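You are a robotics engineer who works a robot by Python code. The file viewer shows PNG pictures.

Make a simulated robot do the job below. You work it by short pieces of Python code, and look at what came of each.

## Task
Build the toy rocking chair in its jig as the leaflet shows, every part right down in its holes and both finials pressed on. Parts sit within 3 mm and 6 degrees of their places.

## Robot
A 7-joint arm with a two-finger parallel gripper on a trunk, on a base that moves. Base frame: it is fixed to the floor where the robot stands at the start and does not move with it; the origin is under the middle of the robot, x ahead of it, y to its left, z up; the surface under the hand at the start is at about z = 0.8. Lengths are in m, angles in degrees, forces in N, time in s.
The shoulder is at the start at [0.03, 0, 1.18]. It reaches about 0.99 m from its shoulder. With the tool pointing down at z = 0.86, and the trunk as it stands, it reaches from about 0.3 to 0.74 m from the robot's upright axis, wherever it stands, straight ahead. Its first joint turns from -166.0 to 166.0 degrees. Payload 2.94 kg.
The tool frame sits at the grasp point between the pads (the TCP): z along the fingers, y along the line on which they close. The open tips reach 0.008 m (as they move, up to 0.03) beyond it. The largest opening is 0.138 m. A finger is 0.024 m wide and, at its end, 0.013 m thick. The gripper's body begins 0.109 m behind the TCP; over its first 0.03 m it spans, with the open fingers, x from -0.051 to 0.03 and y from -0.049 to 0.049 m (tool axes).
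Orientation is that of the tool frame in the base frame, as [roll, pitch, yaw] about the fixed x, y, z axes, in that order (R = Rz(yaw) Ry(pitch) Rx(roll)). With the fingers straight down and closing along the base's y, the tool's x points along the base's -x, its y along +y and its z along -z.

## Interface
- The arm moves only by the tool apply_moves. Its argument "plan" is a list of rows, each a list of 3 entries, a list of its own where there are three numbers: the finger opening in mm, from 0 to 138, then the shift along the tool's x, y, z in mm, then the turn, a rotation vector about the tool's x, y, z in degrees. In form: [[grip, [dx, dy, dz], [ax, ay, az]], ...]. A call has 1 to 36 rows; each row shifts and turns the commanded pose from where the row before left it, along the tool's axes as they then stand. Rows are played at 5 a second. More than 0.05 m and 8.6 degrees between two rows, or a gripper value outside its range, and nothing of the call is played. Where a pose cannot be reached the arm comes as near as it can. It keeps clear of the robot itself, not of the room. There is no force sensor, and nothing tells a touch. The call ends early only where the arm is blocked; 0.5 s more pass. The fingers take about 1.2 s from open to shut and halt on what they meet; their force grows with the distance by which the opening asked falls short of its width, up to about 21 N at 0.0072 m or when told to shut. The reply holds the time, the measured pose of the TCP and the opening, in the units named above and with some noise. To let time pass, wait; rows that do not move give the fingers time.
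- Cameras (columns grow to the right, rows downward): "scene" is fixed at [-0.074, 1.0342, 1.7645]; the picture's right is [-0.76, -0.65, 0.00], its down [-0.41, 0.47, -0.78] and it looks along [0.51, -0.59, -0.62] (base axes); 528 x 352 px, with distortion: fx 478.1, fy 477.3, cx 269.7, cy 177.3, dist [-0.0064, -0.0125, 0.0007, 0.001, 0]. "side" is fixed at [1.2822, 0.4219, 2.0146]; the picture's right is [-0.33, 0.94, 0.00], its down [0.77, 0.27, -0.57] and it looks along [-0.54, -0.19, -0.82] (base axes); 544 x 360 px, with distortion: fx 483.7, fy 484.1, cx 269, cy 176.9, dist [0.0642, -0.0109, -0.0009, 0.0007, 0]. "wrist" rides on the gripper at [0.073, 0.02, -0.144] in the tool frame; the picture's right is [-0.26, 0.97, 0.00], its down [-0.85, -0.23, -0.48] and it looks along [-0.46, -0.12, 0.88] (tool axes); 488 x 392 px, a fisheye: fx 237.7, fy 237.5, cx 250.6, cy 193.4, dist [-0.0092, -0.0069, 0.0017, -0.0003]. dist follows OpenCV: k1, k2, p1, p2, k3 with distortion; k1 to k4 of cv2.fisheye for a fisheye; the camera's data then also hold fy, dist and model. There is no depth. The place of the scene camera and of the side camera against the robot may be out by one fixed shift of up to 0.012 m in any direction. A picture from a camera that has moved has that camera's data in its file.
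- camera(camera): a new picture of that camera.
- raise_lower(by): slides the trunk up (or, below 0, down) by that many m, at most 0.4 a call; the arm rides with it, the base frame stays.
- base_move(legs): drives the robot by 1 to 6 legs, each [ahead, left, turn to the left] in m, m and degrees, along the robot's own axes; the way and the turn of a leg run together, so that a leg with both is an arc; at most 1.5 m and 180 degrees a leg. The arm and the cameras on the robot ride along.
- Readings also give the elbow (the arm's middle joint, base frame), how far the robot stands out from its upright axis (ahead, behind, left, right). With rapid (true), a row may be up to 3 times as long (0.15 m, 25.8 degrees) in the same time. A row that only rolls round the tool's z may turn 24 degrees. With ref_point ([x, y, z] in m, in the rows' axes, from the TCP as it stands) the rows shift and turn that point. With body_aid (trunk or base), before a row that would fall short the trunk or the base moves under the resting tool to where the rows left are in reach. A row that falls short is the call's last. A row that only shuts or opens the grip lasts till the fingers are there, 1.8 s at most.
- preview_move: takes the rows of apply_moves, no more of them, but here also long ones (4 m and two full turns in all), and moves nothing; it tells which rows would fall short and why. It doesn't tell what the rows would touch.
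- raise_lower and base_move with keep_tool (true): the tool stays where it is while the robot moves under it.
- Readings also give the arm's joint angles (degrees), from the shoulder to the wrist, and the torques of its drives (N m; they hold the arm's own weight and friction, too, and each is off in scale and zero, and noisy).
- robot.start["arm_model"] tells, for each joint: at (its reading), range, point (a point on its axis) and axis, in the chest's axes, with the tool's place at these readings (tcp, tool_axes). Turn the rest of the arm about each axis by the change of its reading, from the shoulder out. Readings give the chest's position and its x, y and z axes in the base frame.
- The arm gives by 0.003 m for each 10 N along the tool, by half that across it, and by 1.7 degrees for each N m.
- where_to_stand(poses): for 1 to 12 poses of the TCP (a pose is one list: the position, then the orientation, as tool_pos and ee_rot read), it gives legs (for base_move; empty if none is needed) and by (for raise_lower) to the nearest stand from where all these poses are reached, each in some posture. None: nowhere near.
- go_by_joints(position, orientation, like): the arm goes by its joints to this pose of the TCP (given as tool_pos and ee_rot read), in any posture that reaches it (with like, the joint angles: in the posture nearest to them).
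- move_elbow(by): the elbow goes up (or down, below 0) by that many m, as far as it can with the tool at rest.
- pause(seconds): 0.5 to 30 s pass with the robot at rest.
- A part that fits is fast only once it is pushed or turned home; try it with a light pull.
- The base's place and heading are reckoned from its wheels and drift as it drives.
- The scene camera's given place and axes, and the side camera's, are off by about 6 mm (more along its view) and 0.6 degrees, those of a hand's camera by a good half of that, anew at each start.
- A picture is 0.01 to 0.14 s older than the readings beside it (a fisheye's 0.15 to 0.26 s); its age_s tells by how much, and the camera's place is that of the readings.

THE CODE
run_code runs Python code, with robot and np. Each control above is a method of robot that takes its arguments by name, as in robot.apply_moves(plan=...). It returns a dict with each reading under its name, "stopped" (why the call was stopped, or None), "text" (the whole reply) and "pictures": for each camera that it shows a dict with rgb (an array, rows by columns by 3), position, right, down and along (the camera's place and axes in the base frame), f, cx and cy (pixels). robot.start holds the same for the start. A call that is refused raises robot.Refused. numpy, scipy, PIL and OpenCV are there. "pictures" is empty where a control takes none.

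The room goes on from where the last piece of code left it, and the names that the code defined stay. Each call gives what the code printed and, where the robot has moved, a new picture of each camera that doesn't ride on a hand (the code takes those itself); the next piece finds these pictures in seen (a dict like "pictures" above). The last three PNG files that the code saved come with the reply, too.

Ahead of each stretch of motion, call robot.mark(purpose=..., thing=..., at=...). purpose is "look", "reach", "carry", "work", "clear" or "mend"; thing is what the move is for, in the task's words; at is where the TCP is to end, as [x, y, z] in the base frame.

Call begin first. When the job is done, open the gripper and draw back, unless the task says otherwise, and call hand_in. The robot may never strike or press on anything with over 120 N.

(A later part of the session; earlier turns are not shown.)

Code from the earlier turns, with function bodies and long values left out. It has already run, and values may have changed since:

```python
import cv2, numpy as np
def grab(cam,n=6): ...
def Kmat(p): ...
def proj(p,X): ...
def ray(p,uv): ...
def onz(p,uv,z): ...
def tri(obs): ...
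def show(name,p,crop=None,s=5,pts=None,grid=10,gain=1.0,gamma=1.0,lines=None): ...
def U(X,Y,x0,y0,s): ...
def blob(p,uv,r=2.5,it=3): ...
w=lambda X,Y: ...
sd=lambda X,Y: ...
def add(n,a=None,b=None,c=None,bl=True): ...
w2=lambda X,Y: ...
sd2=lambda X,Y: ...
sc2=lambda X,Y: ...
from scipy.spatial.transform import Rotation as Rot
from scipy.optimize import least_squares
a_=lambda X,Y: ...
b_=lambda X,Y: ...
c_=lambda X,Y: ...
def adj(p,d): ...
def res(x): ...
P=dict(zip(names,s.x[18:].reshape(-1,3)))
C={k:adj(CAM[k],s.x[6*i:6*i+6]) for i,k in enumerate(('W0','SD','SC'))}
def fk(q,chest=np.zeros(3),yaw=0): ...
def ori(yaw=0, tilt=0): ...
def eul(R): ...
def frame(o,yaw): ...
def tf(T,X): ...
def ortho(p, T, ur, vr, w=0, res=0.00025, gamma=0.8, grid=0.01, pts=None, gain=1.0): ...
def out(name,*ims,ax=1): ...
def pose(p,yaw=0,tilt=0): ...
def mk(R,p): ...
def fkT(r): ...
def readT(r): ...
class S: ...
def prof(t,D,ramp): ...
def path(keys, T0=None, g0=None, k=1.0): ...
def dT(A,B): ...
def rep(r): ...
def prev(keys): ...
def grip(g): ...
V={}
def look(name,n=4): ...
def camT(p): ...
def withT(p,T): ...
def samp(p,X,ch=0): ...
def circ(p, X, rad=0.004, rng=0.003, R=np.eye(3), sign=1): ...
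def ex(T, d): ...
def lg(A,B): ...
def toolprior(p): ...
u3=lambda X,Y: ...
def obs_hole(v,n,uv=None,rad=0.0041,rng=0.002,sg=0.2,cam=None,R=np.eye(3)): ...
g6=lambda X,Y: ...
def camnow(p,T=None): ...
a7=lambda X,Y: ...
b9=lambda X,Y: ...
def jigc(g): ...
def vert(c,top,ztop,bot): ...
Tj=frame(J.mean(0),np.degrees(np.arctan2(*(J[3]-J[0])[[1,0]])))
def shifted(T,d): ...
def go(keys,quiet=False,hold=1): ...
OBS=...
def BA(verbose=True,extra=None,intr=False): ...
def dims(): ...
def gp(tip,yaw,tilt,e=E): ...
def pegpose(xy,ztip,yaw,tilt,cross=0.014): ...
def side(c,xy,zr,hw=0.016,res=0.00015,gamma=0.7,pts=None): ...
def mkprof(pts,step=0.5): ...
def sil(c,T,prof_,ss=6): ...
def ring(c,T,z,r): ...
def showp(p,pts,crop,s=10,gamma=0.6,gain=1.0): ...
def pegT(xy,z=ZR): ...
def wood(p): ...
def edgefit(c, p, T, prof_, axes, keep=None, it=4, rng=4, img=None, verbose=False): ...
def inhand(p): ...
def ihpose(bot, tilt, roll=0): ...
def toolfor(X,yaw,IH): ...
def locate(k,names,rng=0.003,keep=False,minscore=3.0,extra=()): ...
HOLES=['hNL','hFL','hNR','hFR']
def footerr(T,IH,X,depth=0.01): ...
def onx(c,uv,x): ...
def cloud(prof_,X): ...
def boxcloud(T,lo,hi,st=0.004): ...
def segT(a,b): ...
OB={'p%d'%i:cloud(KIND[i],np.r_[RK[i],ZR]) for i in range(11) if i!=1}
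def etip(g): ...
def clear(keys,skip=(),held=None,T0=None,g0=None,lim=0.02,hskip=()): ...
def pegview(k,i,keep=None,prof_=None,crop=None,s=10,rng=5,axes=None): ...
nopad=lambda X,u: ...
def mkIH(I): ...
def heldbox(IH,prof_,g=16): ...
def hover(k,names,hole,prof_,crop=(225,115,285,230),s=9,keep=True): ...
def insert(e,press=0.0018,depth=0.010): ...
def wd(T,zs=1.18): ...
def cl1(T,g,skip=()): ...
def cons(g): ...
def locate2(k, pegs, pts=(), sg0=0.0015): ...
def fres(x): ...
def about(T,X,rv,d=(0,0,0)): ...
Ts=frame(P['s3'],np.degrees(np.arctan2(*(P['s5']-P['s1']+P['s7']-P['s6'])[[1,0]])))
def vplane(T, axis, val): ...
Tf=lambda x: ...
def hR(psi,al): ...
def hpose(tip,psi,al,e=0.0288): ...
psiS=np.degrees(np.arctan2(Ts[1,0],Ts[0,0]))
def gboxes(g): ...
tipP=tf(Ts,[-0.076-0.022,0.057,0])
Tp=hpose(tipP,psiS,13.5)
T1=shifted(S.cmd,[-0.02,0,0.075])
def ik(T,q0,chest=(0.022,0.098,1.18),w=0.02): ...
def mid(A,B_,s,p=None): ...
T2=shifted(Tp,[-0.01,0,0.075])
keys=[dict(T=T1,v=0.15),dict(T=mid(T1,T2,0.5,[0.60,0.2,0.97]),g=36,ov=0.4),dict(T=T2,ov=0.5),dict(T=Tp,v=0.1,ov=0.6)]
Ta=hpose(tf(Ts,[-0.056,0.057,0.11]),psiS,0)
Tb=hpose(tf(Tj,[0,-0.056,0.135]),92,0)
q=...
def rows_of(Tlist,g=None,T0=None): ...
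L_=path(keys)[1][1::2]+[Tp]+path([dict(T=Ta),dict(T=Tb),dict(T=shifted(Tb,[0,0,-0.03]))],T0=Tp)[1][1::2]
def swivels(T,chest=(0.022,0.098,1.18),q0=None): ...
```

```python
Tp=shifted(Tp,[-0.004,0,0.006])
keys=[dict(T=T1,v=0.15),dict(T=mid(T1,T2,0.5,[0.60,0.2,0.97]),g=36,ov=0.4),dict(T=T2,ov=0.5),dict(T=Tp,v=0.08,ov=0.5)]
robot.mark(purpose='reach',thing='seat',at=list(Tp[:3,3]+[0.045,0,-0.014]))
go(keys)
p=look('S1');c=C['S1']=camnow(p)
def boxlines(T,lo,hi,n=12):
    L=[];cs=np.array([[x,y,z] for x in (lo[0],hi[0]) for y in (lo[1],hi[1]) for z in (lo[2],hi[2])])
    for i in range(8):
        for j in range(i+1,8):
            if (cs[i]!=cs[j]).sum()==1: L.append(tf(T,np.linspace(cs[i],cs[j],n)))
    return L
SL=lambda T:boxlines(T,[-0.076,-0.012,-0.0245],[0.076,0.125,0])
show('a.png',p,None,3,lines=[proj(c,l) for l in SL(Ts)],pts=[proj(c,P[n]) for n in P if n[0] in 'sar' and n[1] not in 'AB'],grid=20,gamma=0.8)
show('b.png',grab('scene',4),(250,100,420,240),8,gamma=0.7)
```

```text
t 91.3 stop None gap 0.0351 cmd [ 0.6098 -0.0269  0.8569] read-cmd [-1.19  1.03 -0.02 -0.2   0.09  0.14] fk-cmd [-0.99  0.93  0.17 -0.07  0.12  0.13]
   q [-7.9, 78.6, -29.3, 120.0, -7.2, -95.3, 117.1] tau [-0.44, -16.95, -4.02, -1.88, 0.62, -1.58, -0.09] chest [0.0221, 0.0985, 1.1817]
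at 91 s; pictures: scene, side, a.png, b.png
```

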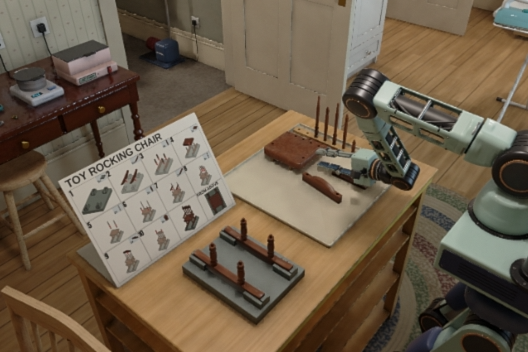

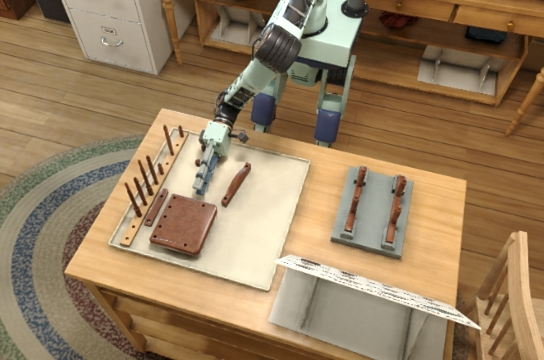

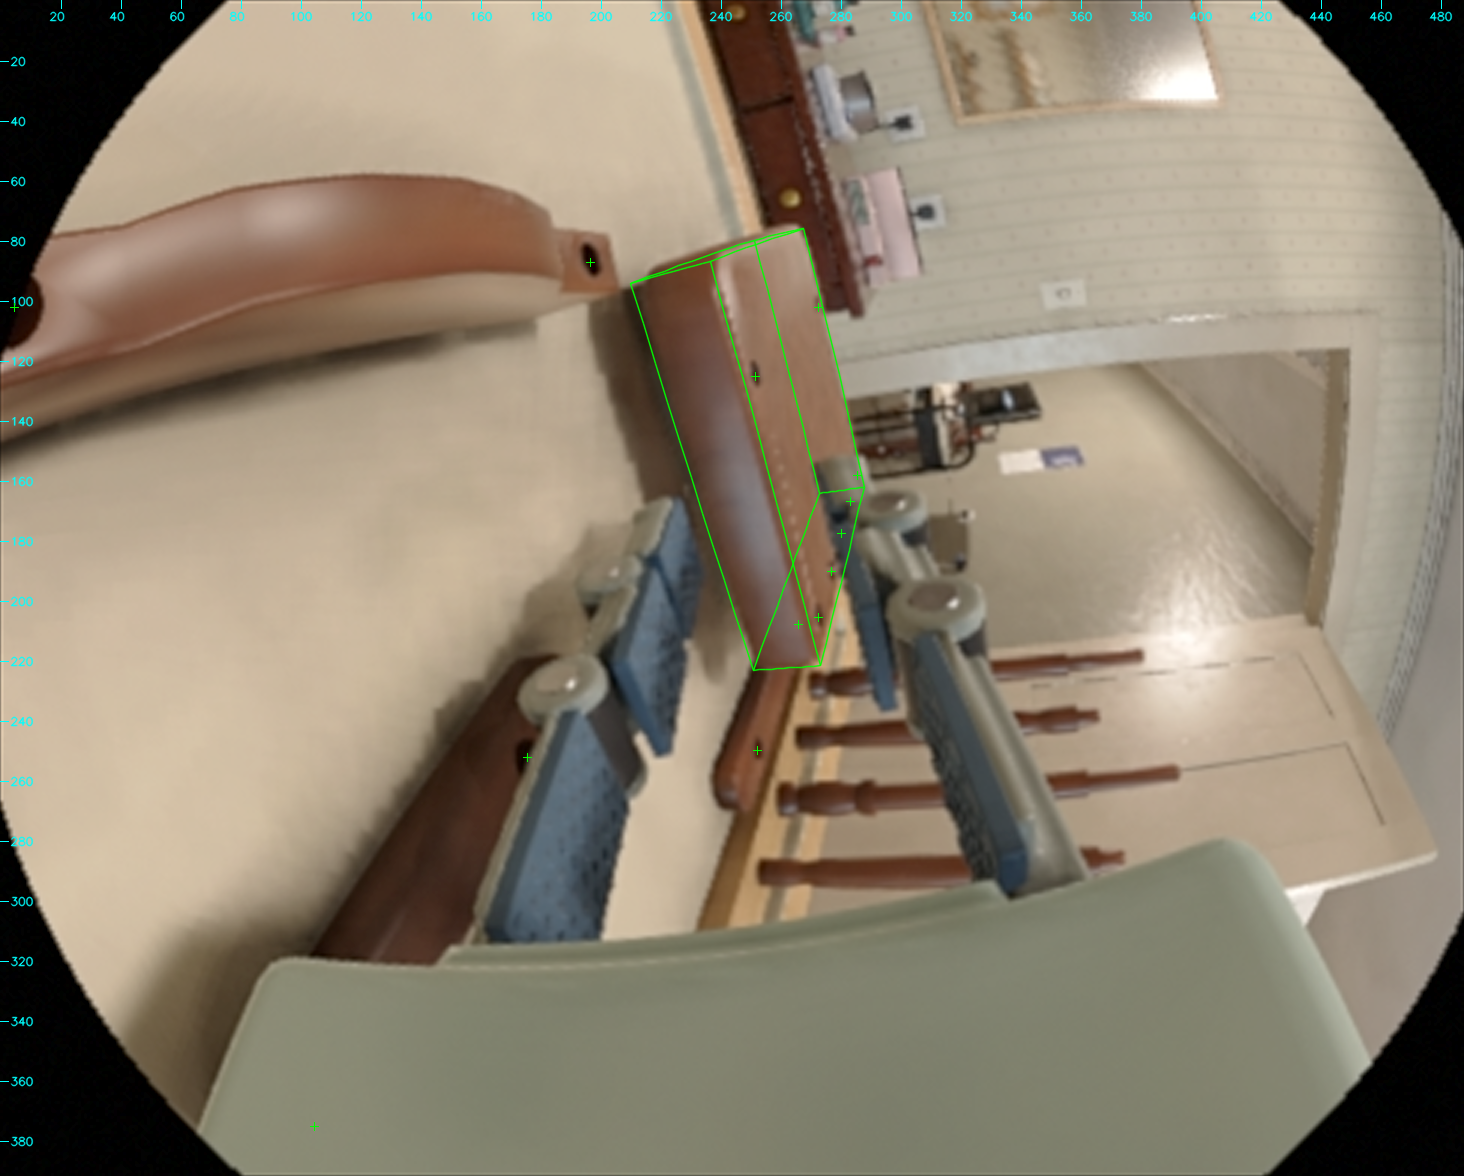

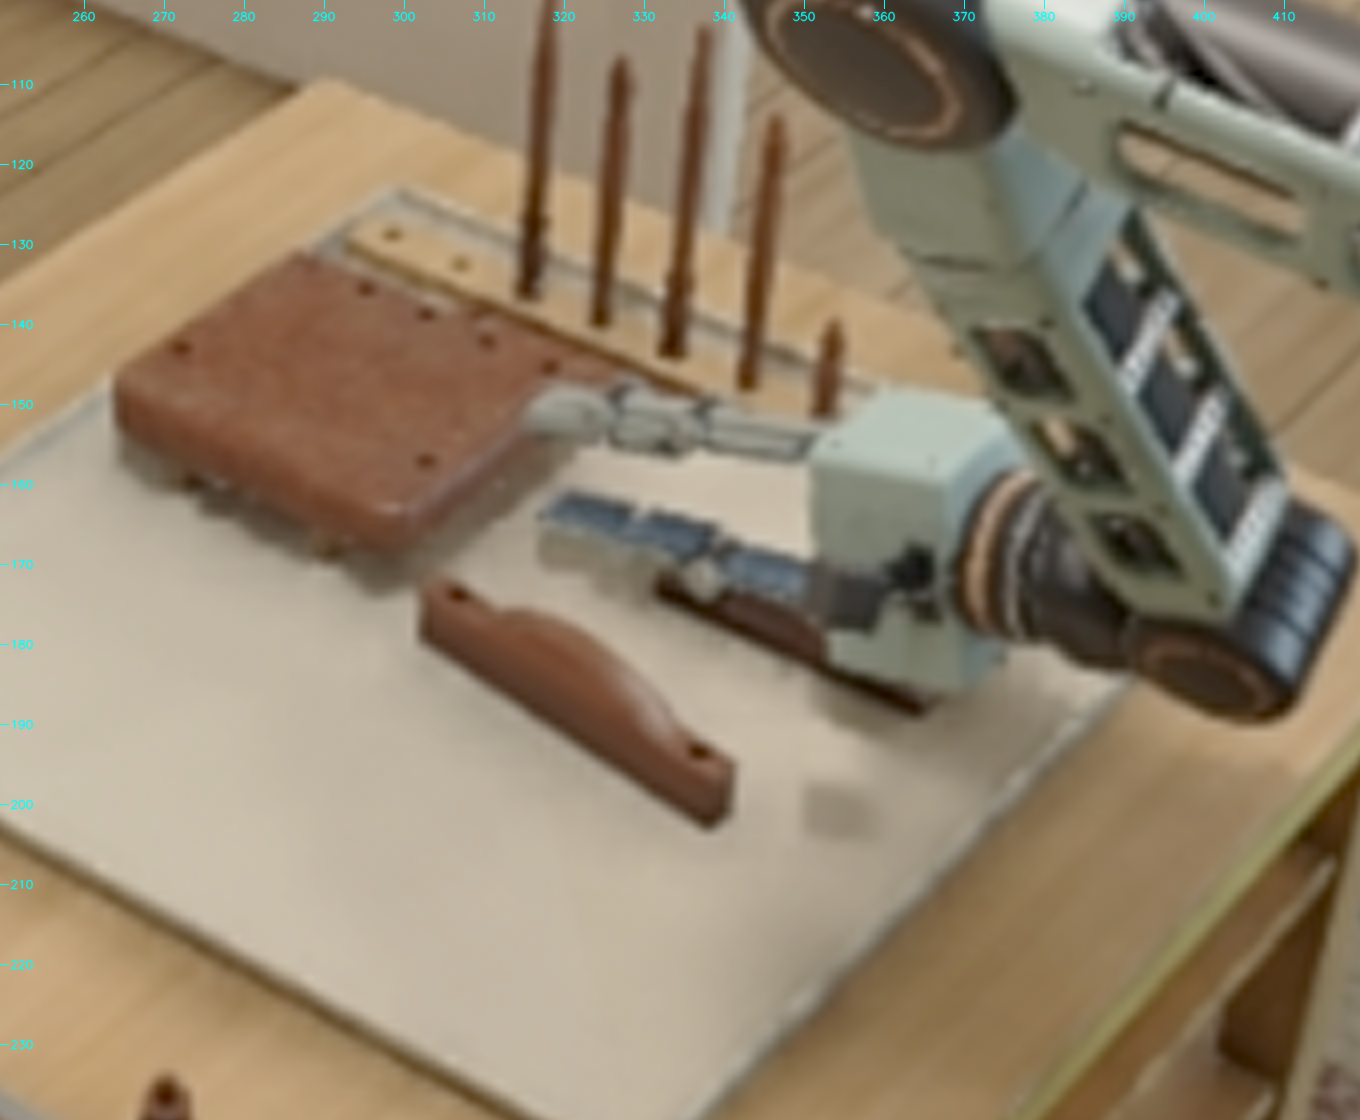

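```python
for n in ('rail2','s6','s1','a2s'):
    u0=proj(c,P[n]);u=blob(p,u0,3.0 if n!='rail2' else 4.5);print(n,u-u0);OBS.append(('S1',n,u,0.4))
BA(1,extra=cons);c=C['S1']
Ts=frame(P['s3'],np.degrees(np.arctan2(*(P['s5']-P['s1']+P['s7']-P['s6'])[[1,0]])));print(Ts[:3,3],P['rail2'],P['a2s'],P['k9'],P['hNL'])
Tr=segT(P['rail1'],P['rail2'])
out('a.png',ortho(c,vplane(Ts,0,-0.076),(-0.14,0.025),(-0.05,0.012),res=0.00012,gamma=0.6,grid=0.005),ortho(c,vplane(Tr,1,-0.008),(-0.085,0.05),(-0.035,0.025),res=0.00012,gamma=0.6,grid=0.005),ax=0)
out('b.png',ortho(C['W6'],vplane(Tr,1,0.008),(-0.085,0.085),(-0.035,0.025),res=0.00012,gamma=0.6,grid=0.005),ortho(C['W6'],Tr,(-0.085,0.085),(-0.02,0.03),res=0.00012,gamma=0.6,grid=0.005),ax=0)
```

```text
rail2 [-0.0076 -0.7475]
s6 [ 0.2292 -0.6183]
s1 [ 0.5268 -0.3466]
a2s [ 0.3092 -0.4009]
cost 87.9 prior 36.6 nobs 402 he [ 0.52 -0.7  -0.45  0.26 -0.21 -0.29] +- [0.36 0.33 0.66 0.07 0.07 0.07] in [ 0. -0.  0.  0.] [0. 0. 0. 0.]
SD [-2.49 -4.67 -5.11  0.01 -0.28 -0.1 ] SC [ -0.53 -10.22  -4.41  -0.08  -0.     0.36] e {'W0': np.float64(6.4), 'W2': np.float64(28.2)}
S1 dev [ 0.13 -0.37 -0.19  0.03  0.02 -0.02] T-cmd [-1.18 -0.04  0.15 -0.1   0.13  0.06]
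  off W0 rB2 [-0.56  0.4 ]
  off W1 rB2 [-0.84  0.35]
  off L3 a2b [0.85 0.89]
[ 0.7418 -0.0791  0.8487] [0.6235 0.0506 0.8327] [ 0.6676 -0.1329  0.8154] [ 0.7848 -0.1602  0.8165] [0.4642 0.5123 0.8573]
at 91 s; pictures: a.png, b.png
```

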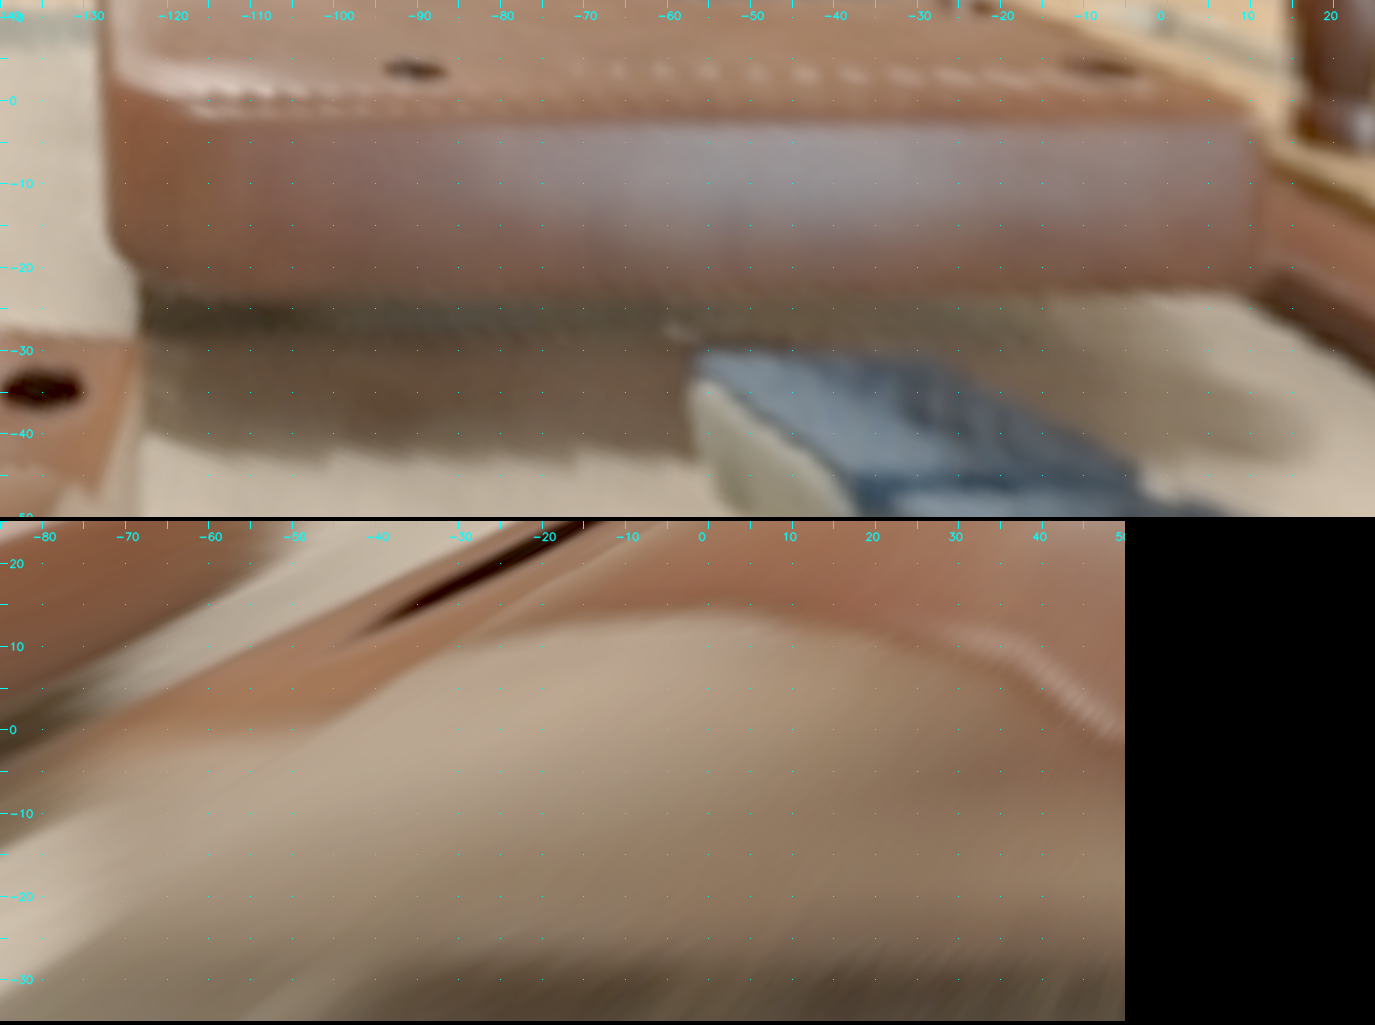

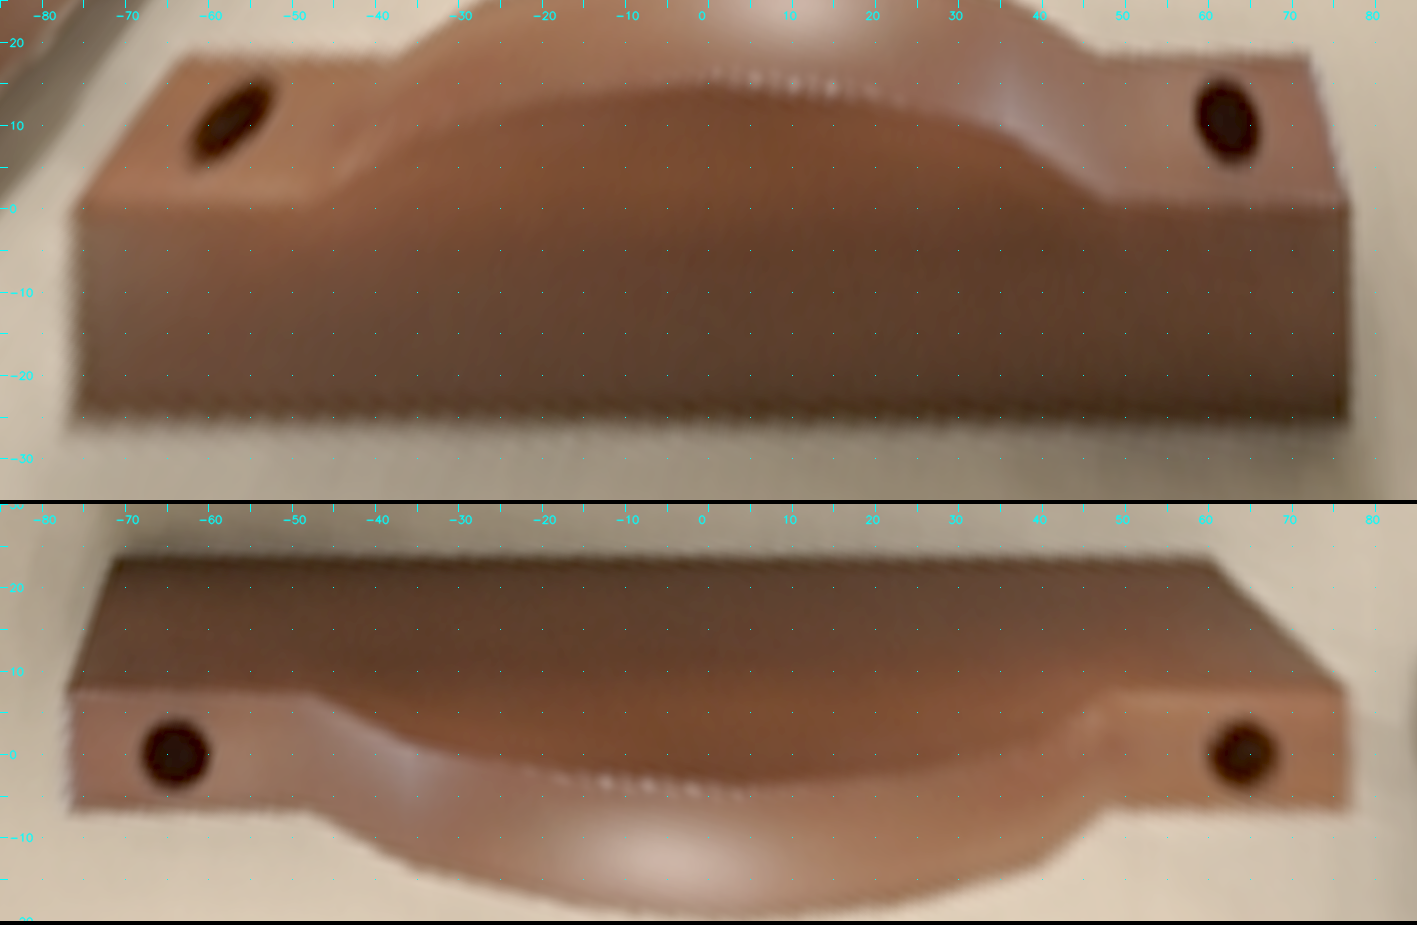

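```python
Tn=V['S1']['T'];Tsi=np.linalg.inv(Ts)
lt=np.array([0,-0.0179,0.0285]);cur=tf(Tn,lt);print(cur,tf(Tsi,cur),tf(Tn,[0,-0.0179-0.0215,-0.007])[2]-cur[2])
def tipto(xl,z): X=tf(Ts,[xl,0.057,0]);X[2]=z;return shifted(S.cmd,X-cur)
Ta=tipto(-0.086,0.8200);Tb=tipto(-0.053,0.8200)
keys=[dict(T=Ta,v=0.06,ramp=0.4),dict(T=Tb,v=0.04,ramp=0.4,ov=0.3)]
b=clear(keys,lim=0.02)
go(keys)
p=look('S2');c=C['S2']=camnow(p)
show('a.png',p,(150,40,340,290),5,lines=[proj(c,l) for l in SL(Ts)],pts=[proj(c,P[n]) for n in P if n[0] in 'sar' and n[1] not in 'AB'],grid=20,gamma=0.7)
q2=grab('side',4);print([np.round(blob(q2,proj(C['SD'],P[n]),2)-proj(C['SD'],P[n]),2) for n in ('s1','s2','s3','s4','s5','s6','s7')])
```

```text
[ 0.6321 -0.0261  0.833 ] [-0.1077  0.0571 -0.0157] -0.012524113185809704
9 rows; clear mm (row, box): {'arm1': (0.0, 3, 16), 'table': (0.0, 4, 14), 'seat': (0.0, 7, 13), 'fin2': (14.5, 6, 1)} every row is in reach
t 93.5 stop None gap 0.0351 cmd [ 0.6644 -0.0249  0.844 ] read-cmd [-2.94  0.15  1.03 -0.3   0.09  0.14] fk-cmd [-0.52  0.26 -0.83 -0.19  0.08  0.16]
   q [-7.8, 79.1, -28.5, 110.7, -6.7, -86.5, 117.4] tau [-0.66, -18.05, -4.01, -2.71, 0.66, -1.58, -0.1] chest [0.0232, 0.0979, 1.1788]
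[array([-0.02,  0.02]), array([-0.01, -0.19]), array([0.03, 0.05]), array([-0.04, -0.08]), array([-0.07, -0.02]), array([-0.05, -0.14]), array([ 0.08, -0.06])]
at 94 s; pictures: scene, side, a.png
```

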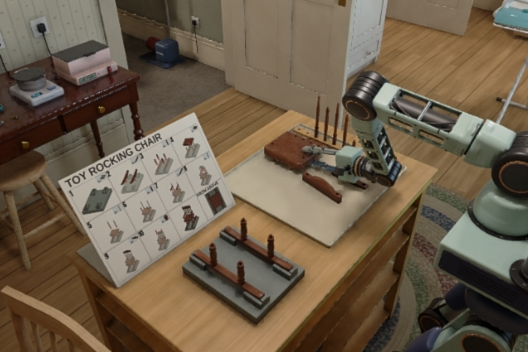

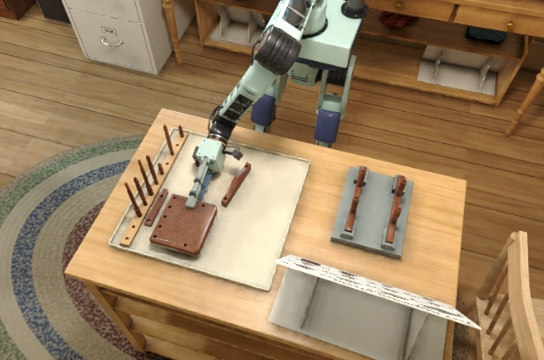

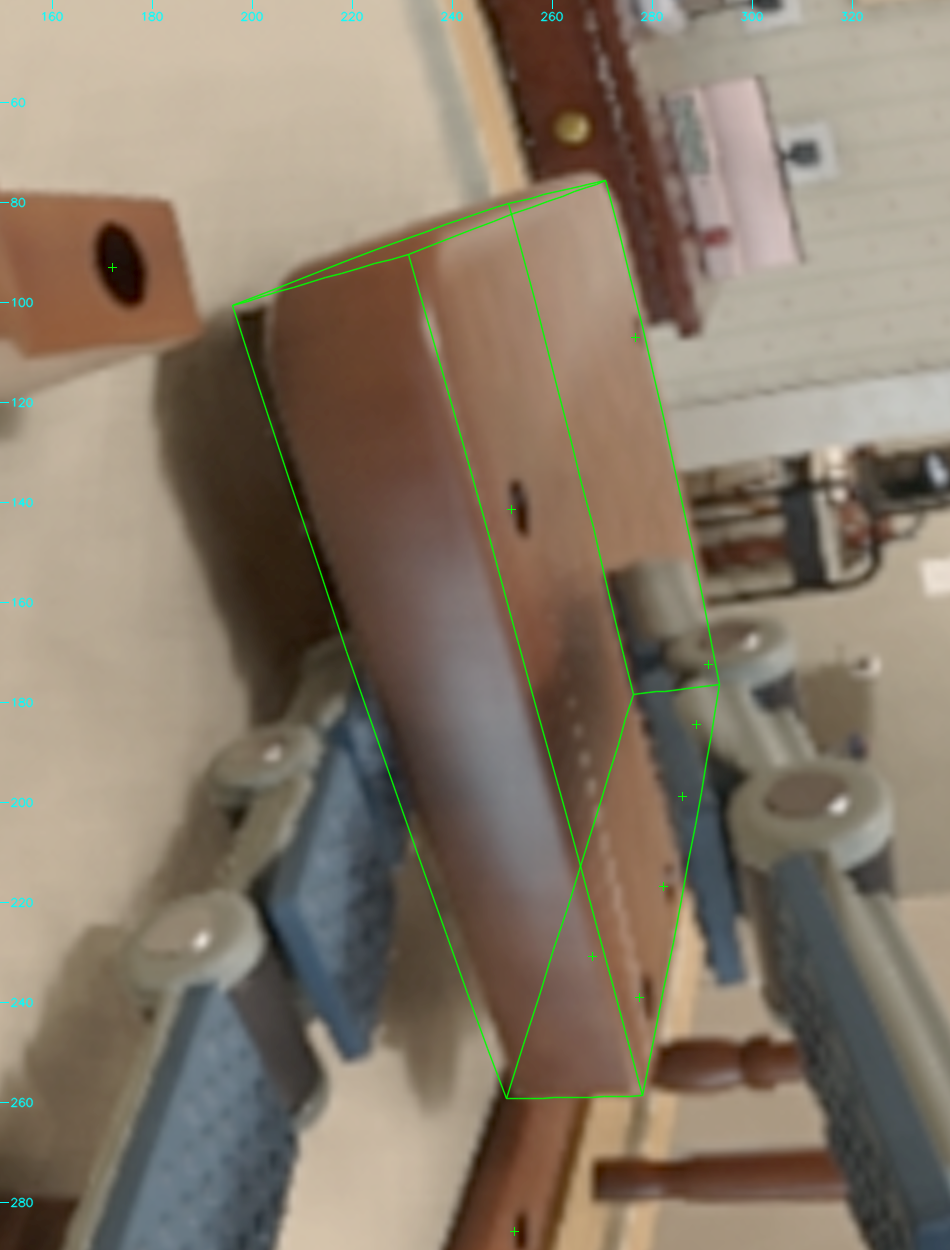

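```python
def locpts(k,ob,sg=0.3):
    p=V[k];T0=toolprior(p);Xs=np.array([P[n] for n,_ in ob]);us=np.array([u for _,u in ob]);s0=np.r_[[0.0015]*3,[np.radians(0.15)]*3]
    f=lambda x:np.r_[((proj(withT(p,ex(T0,x)@S.H),Xs)-us)/sg).ravel(),x/s0]
    s=least_squares(f,np.zeros(6),loss='soft_l1',f_scale=1.5,x_scale=0.001);T=ex(T0,s.x);p['T']=T;C[k]=withT(p,T@S.H)
    print(k,'T-cmd',np.round(dT(T,p['cmd']),2),'T-prior',np.round(dT(T,T0),2),'res',np.round(proj(C[k],Xs)-us,1).tolist());return T
a5=lambda X,Y:U(X,Y,150,40,5)
T=locpts('S2',[('rail2',circ(c,P['rail2'],rng=0.004)[1]),('s6',a5(519,508)),('s1',a5(648,997)),('a2s',a5(521,1231)),('s7',a5(637,330))]);c=C['S2']
cur=tf(T,lt);print('lower tip',cur,tf(Tsi,cur))
out('a.png',ortho(c,vplane(Ts,1,0.069),(0.03,0.14),(-0.05,0.025),res=0.0001,gamma=0.5,grid=0.005))
```

```text
S2 T-cmd [-1.76  0.24 -1.49 -0.14  0.01 -0.17] T-prior [ 0.43 -0.06 -1.43  0.05 -0.13 -0.28] res [[-0.1, -0.0], [0.0, -0.1], [-0.1, -0.1], [-0.0, 0.0], [0.4, 0.6]]
lower tip [ 0.6862 -0.0239  0.8184] [-0.0535  0.0572 -0.0303]
at 94 s; pictures: a.png
```

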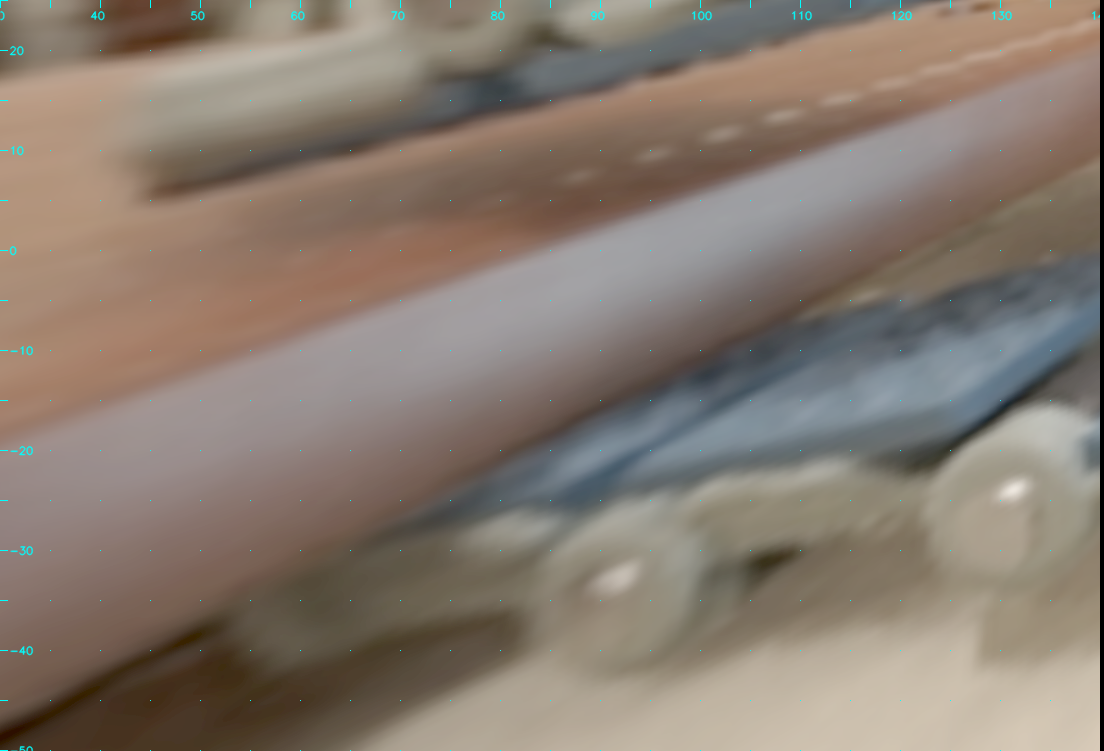

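```python
offs=dT(T,S.cmd)[:3]/1000
Tin=shifted(S.cmd,Ts[:3,0]*0.006+[0,0,0.0003])
G=np.linalg.inv(Ts)@hpose(tf(Ts,[-0.076+0.0285,0.057,-0.012]),psiS,0)   # tool in seat frame
piv=tf(Ts,[0.0435,0,-0.024]);Tst=about(Ts,piv,Ts[:3,1]*6.5)
Tsc=shifted(Tst@G,-offs)
keys=[dict(T=Tin,v=0.03,ramp=0.3),dict(T=Tsc,g=27,v=0.025,w=10,ramp=0.4,ov=0.1)]
b=clear(keys,lim=0.01,skip=('seat',));print(dT(Tsc,Tin))
go(keys,hold=0)
grip(0)
p=look('S3');c=C['S3']=camnow(p)
show('a.png',p,(150,40,340,290),5,lines=[proj(c,l) for l in SL(Tst)],grid=20,gamma=0.7)
```

```text
8 rows; clear mm (row, box): {'arm1': (0.0, 6, 1), 'table': (0.1, 0, 14), 'fin1': (10.0, 7, 4)} every row is in reach
[-3.1169 -0.4426  7.4002  0.2648 -6.995  -0.0001]
t 95.4 stop None gap 0.0273 cmd [ 0.6673 -0.0252  0.8517] read-cmd [-1.02  0.26 -0.17 -0.11  0.3   0.04] fk-cmd [-1.12  0.7  -2.04 -0.02  0.27  0.13]
   q [-6.4, 82.9, -26.7, 107.5, -2.6, -93.3, 116.2] tau [0.12, -18.82, -4.18, -2.82, 0.94, -2.2, -0.13] chest [0.0227, 0.0978, 1.1816]
t 96.2 stop None gap 0.024 cmd [ 0.6673 -0.0252  0.8517] read-cmd [-0.82  0.16 -0.17 -0.02  0.4   0.04] fk-cmd [-0.72 -0.1  -1.07 -0.1   0.37  0.07]
   q [-6.4, 82.7, -26.8, 107.6, -2.7, -93.1, 116.2] tau [-0.4, -19.38, -4.47, -2.5, 0.9, -2.14, -0.04] chest [0.0227, 0.0978, 1.1816]
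at 96 s; pictures: scene, side, a.png
```

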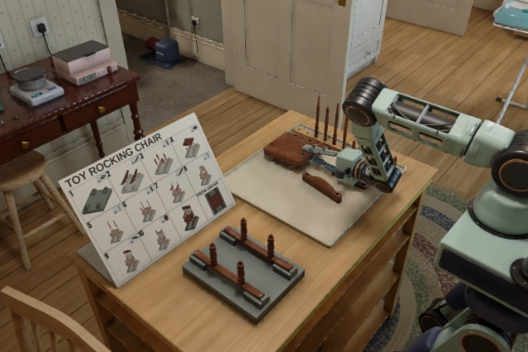

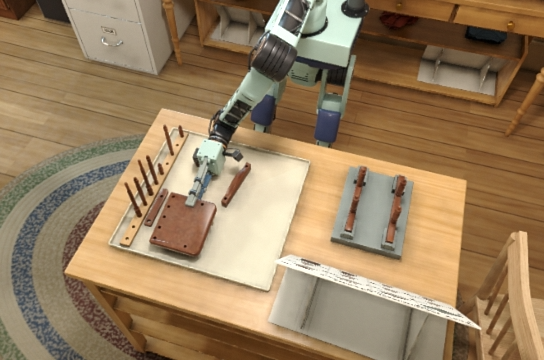

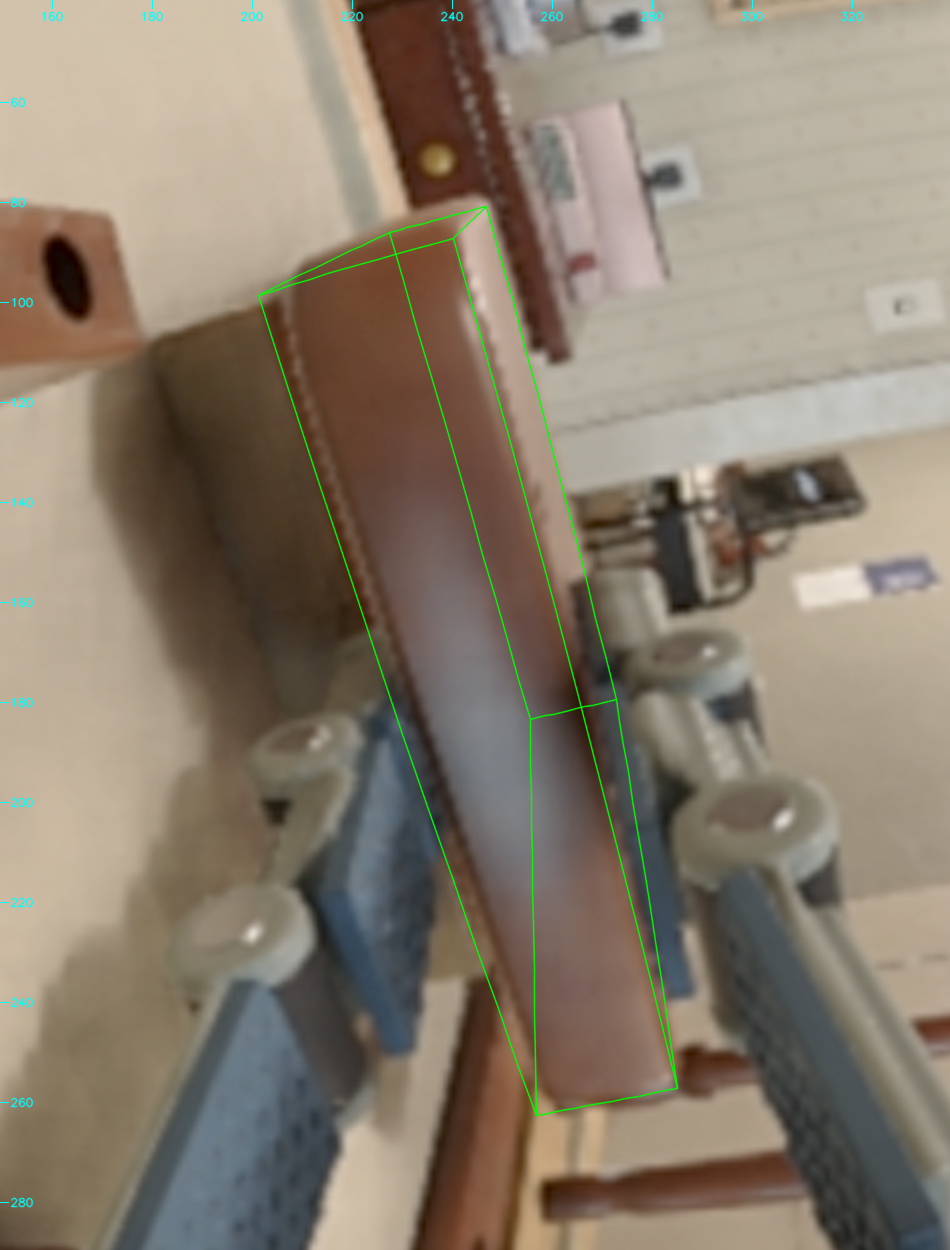

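```python
def safego(keys,minc=0.002,**kw):
    b=clear(keys,**kw);bad={k:v for k,v in b.items() if v[0]<minc}
    if bad: raise RuntimeError('too close %s'%bad)
    return go(keys)
OB.pop('seat');HS=[24,((-0.069,-0.012,0),(0.069,0.012,0.153))]
Tl1=hpose(tf(S.cmd,[0,0,0.0288])+[-0.01,0,0.065],psiS,0)
keys=[dict(T=shifted(S.cmd,[0,0,0.02]),v=0.05,ramp=0.4),dict(T=Tl1,v=0.08,w=10,ramp=0.5,ov=0.4)]
robot.mark(purpose='carry',thing='seat',at=list(tf(Tj,[0,-0.0765,0.106])))
safego(keys,skip=('arm1',),held=HS)
p=look('S4');c=C['S4']=camnow(p);Tsn=toolprior(p)@np.linalg.inv(G)
show('a.png',p,(150,40,340,290),5,lines=[proj(c,l) for l in SL(Tsn)],grid=20,gamma=0.7)
q2=grab('side',4);q=grab('scene',4)
out('b.png',show(None,q2,(140,130,260,250),6,pts=[proj(C['SD'],P[n]) for n in ('a1s','a1b','fin1','fin2')]),show(None,q,(260,110,380,230),6,pts=[proj(C['SC'],P[n]) for n in ('a1s','a1b','fin1','fin2')],gamma=0.7))
```

```text
8 rows; clear mm (row, box): {'rail': (18.5, 0, 3), 'fin1': (11.1, 0, 4), 'fin2': (14.2, 0, 1), 'table': (10.8, 0, 1)} every row is in reach
t 98.1 stop None gap 0.024 cmd [ 0.6571 -0.0252  0.9134] read-cmd [-1.44 -0.43 -2.41 -0.11  0.3  -0.06] fk-cmd [-0.21  0.07 -2.27 -0.13  0.31 -0.14]
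   q [-6.3, 77.5, -27.2, 113.8, -2.1, -100.5, 116.0] tau [-0.04, -19.7, -4.49, -3.28, 1.05, -2.72, -0.06] chest [0.0238, 0.0986, 1.1784]
at 98 s; pictures: scene, side, a.png, b.png
```

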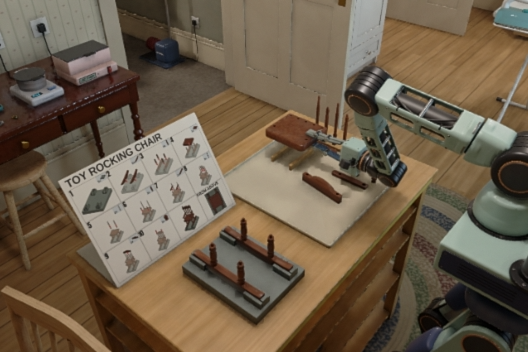

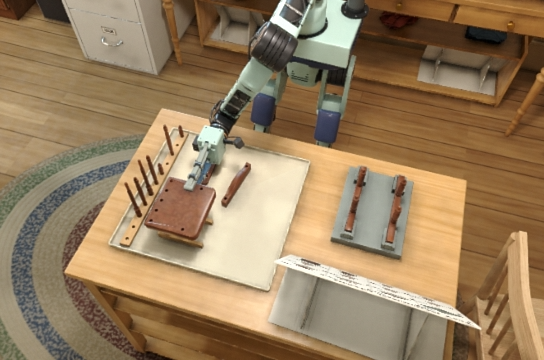

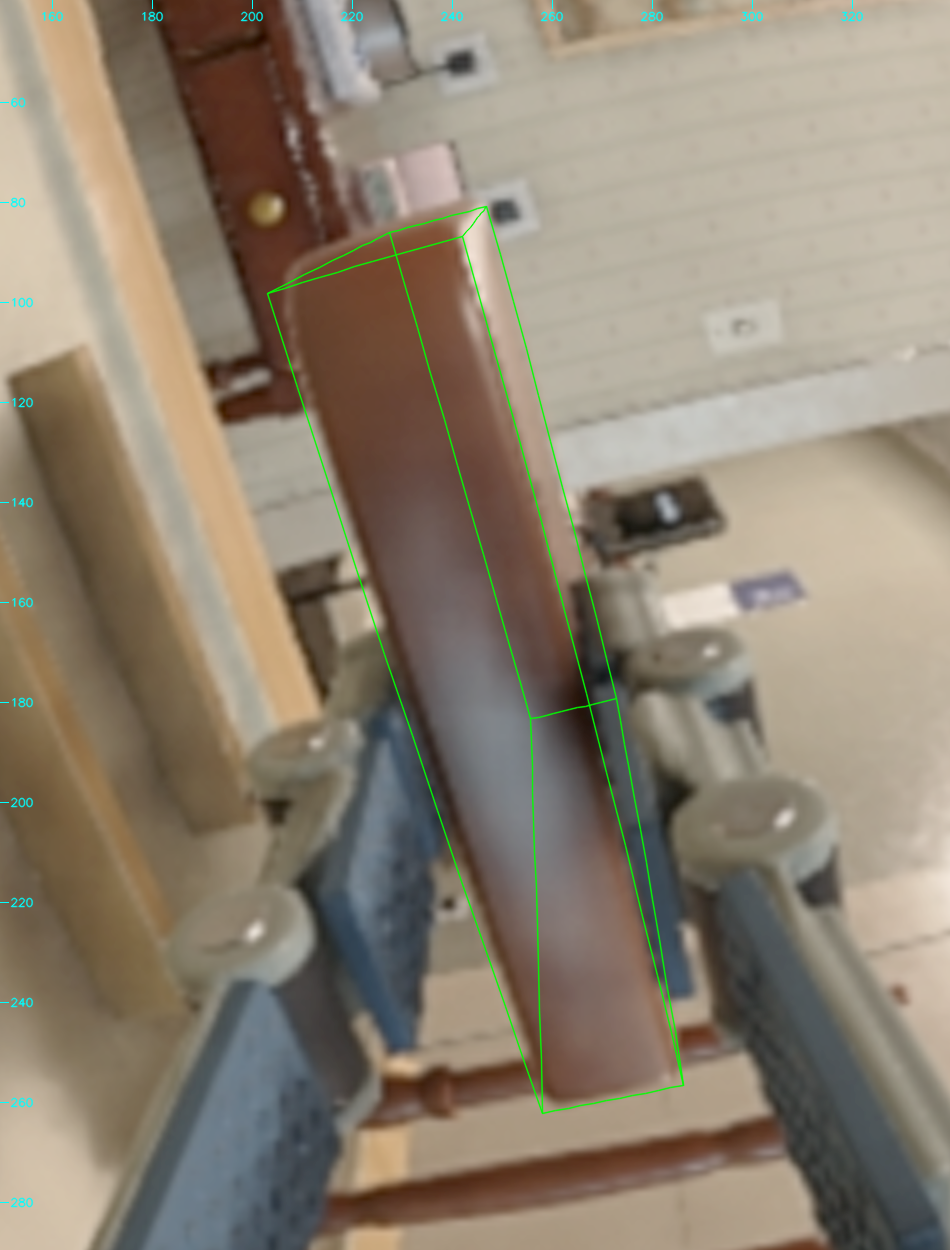

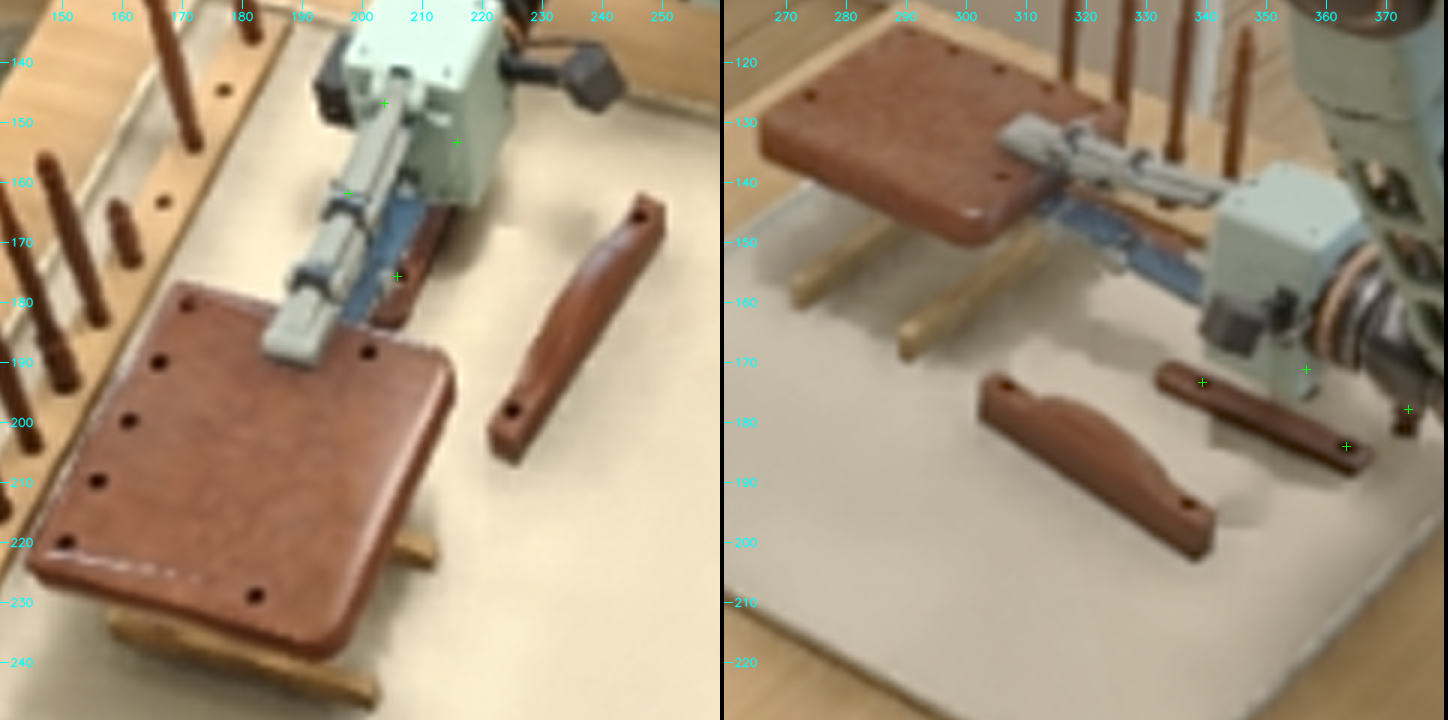

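```python
SH={'s1':(-0.064,0),'s2':(-0.032,0),'s3':(0,0),'s4':(0.032,0),'s5':(0.064,0),'s6':(-0.064,0.0875),'s7':(0.064,0.0875)}
def seatfit(T0,skip=(),n=6,zprior=None,show_=None):
    ims={'SC':grab('scene',n),'SD':grab('side',n)};T=T0
    for it in range(2):
        ob=[]
        for k,im in ims.items():
            for nm,xy in SH.items():
                if (k,nm) in skip: continue
                u0=proj(C[k],tf(T,[*xy,0]));u=blob(im,u0,2.6 if it==0 else 2.1)
                if np.linalg.norm(u-u0)<(2.5 if it==0 else 1): ob.append((k,nm,u))
        f=lambda x:np.r_[np.concatenate([(proj(C[k],tf(ex(T0,x),[*SH[nm],0]))-u)/(0.12 if k=='SD' else 0.18) for k,nm,u in ob]),x[:3]/0.003,x[3:]/np.radians(0.5)]
        s=least_squares(f,np.zeros(6),loss='soft_l1',x_scale=0.001);T=ex(T0,s.x)
    print('seatfit d',np.round(dT(T,T0),2),'sd',np.round(np.sqrt(np.diag(np.linalg.inv(s.jac.T@s.jac)))*([1000]*3+[57.3]*3),2),{k+nm:np.round(proj(C[k],tf(T,[*SH[nm],0]))-u,1).tolist() for k,nm,u in ob})
    return T,ims,ob
Tse,_,_=seatfit(Tsn,skip=[('SC','s5'),('SC','s1')])
print(np.linalg.inv(toolprior(p))@Tse,np.linalg.inv(G))
hc=np.mean([P[k] for k in HOLES],0);yC=np.degrees(np.arctan2(*(P['hFL']-P['hNL']+P['hFR']-P['hNR'])[[1,0]]));Tc=frame(hc,yC);print(hc,yC,[np.round(tf(np.linalg.inv(Tc),P[k])*1000,1) for k in HOLES])
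Tsg=Tc@frame([0.057,0,0.089],90)
Th=shifted(Tsg@G,[0,0,0.024])
keys=[dict(T=shifted(S.cmd,[0,0,0.075]),v=0.12),dict(T=shifted(Th,[0,0,0.03]),v=0.16,w=28,ramp=0.8,ov=0.8),dict(T=Th,v=0.04,ov=0.5)]
b=clear(keys,held=HS,lim=0.03)
```

```text
seatfit d [ 0.04  1.1  -0.84  0.27  0.1   0.23] sd [0.18 0.18 0.32 0.25 0.22 0.13] {'SCs2': [-0.0, -0.0], 'SCs3': [0.1, -0.1], 'SCs4': [-0.0, -0.0], 'SCs6': [-0.1, 0.1], 'SCs7': [0.1, -0.0], 'SDs1': [0.1, -0.0], 'SDs2': [-0.1, -0.0], 'SDs3': [-0.1, -0.0], 'SDs4': [0.0, 0.0], 'SDs5': [0.0, 0.1], 'SDs6': [0.0, 0.0], 'SDs7': [-0.0, -0.0]}
[[ 0.0039  1.     -0.0047 -0.0559]
 [-0.0015  0.0047  1.      0.0112]
 [ 1.     -0.0039  0.0015  0.0764]
 [ 0.      0.      0.      1.    ]] [[-0.0001  1.      0.     -0.057 ]
 [ 0.      0.      1.      0.012 ]
 [ 1.      0.0001  0.      0.0763]
 [ 0.      0.      0.      1.    ]]
[0.5116 0.4585 0.8573] 1.970231165344223 [array([-45.5,  55.4,  -0. ]), array([44.5, 55.5,  0. ]), array([-44.5, -55.4,  -0. ]), array([ 45.5, -55.5,  -0. ])]
26 rows; clear mm (row, box): {'legFL': (14.1, 25, 21), 'legFR': (14.1, 25, 21), 'legNL': (14.2, 25, 21), 'legNR': (14.1, 25, 21)} every row is in reach
at 98 s; pictures: scene, side
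```

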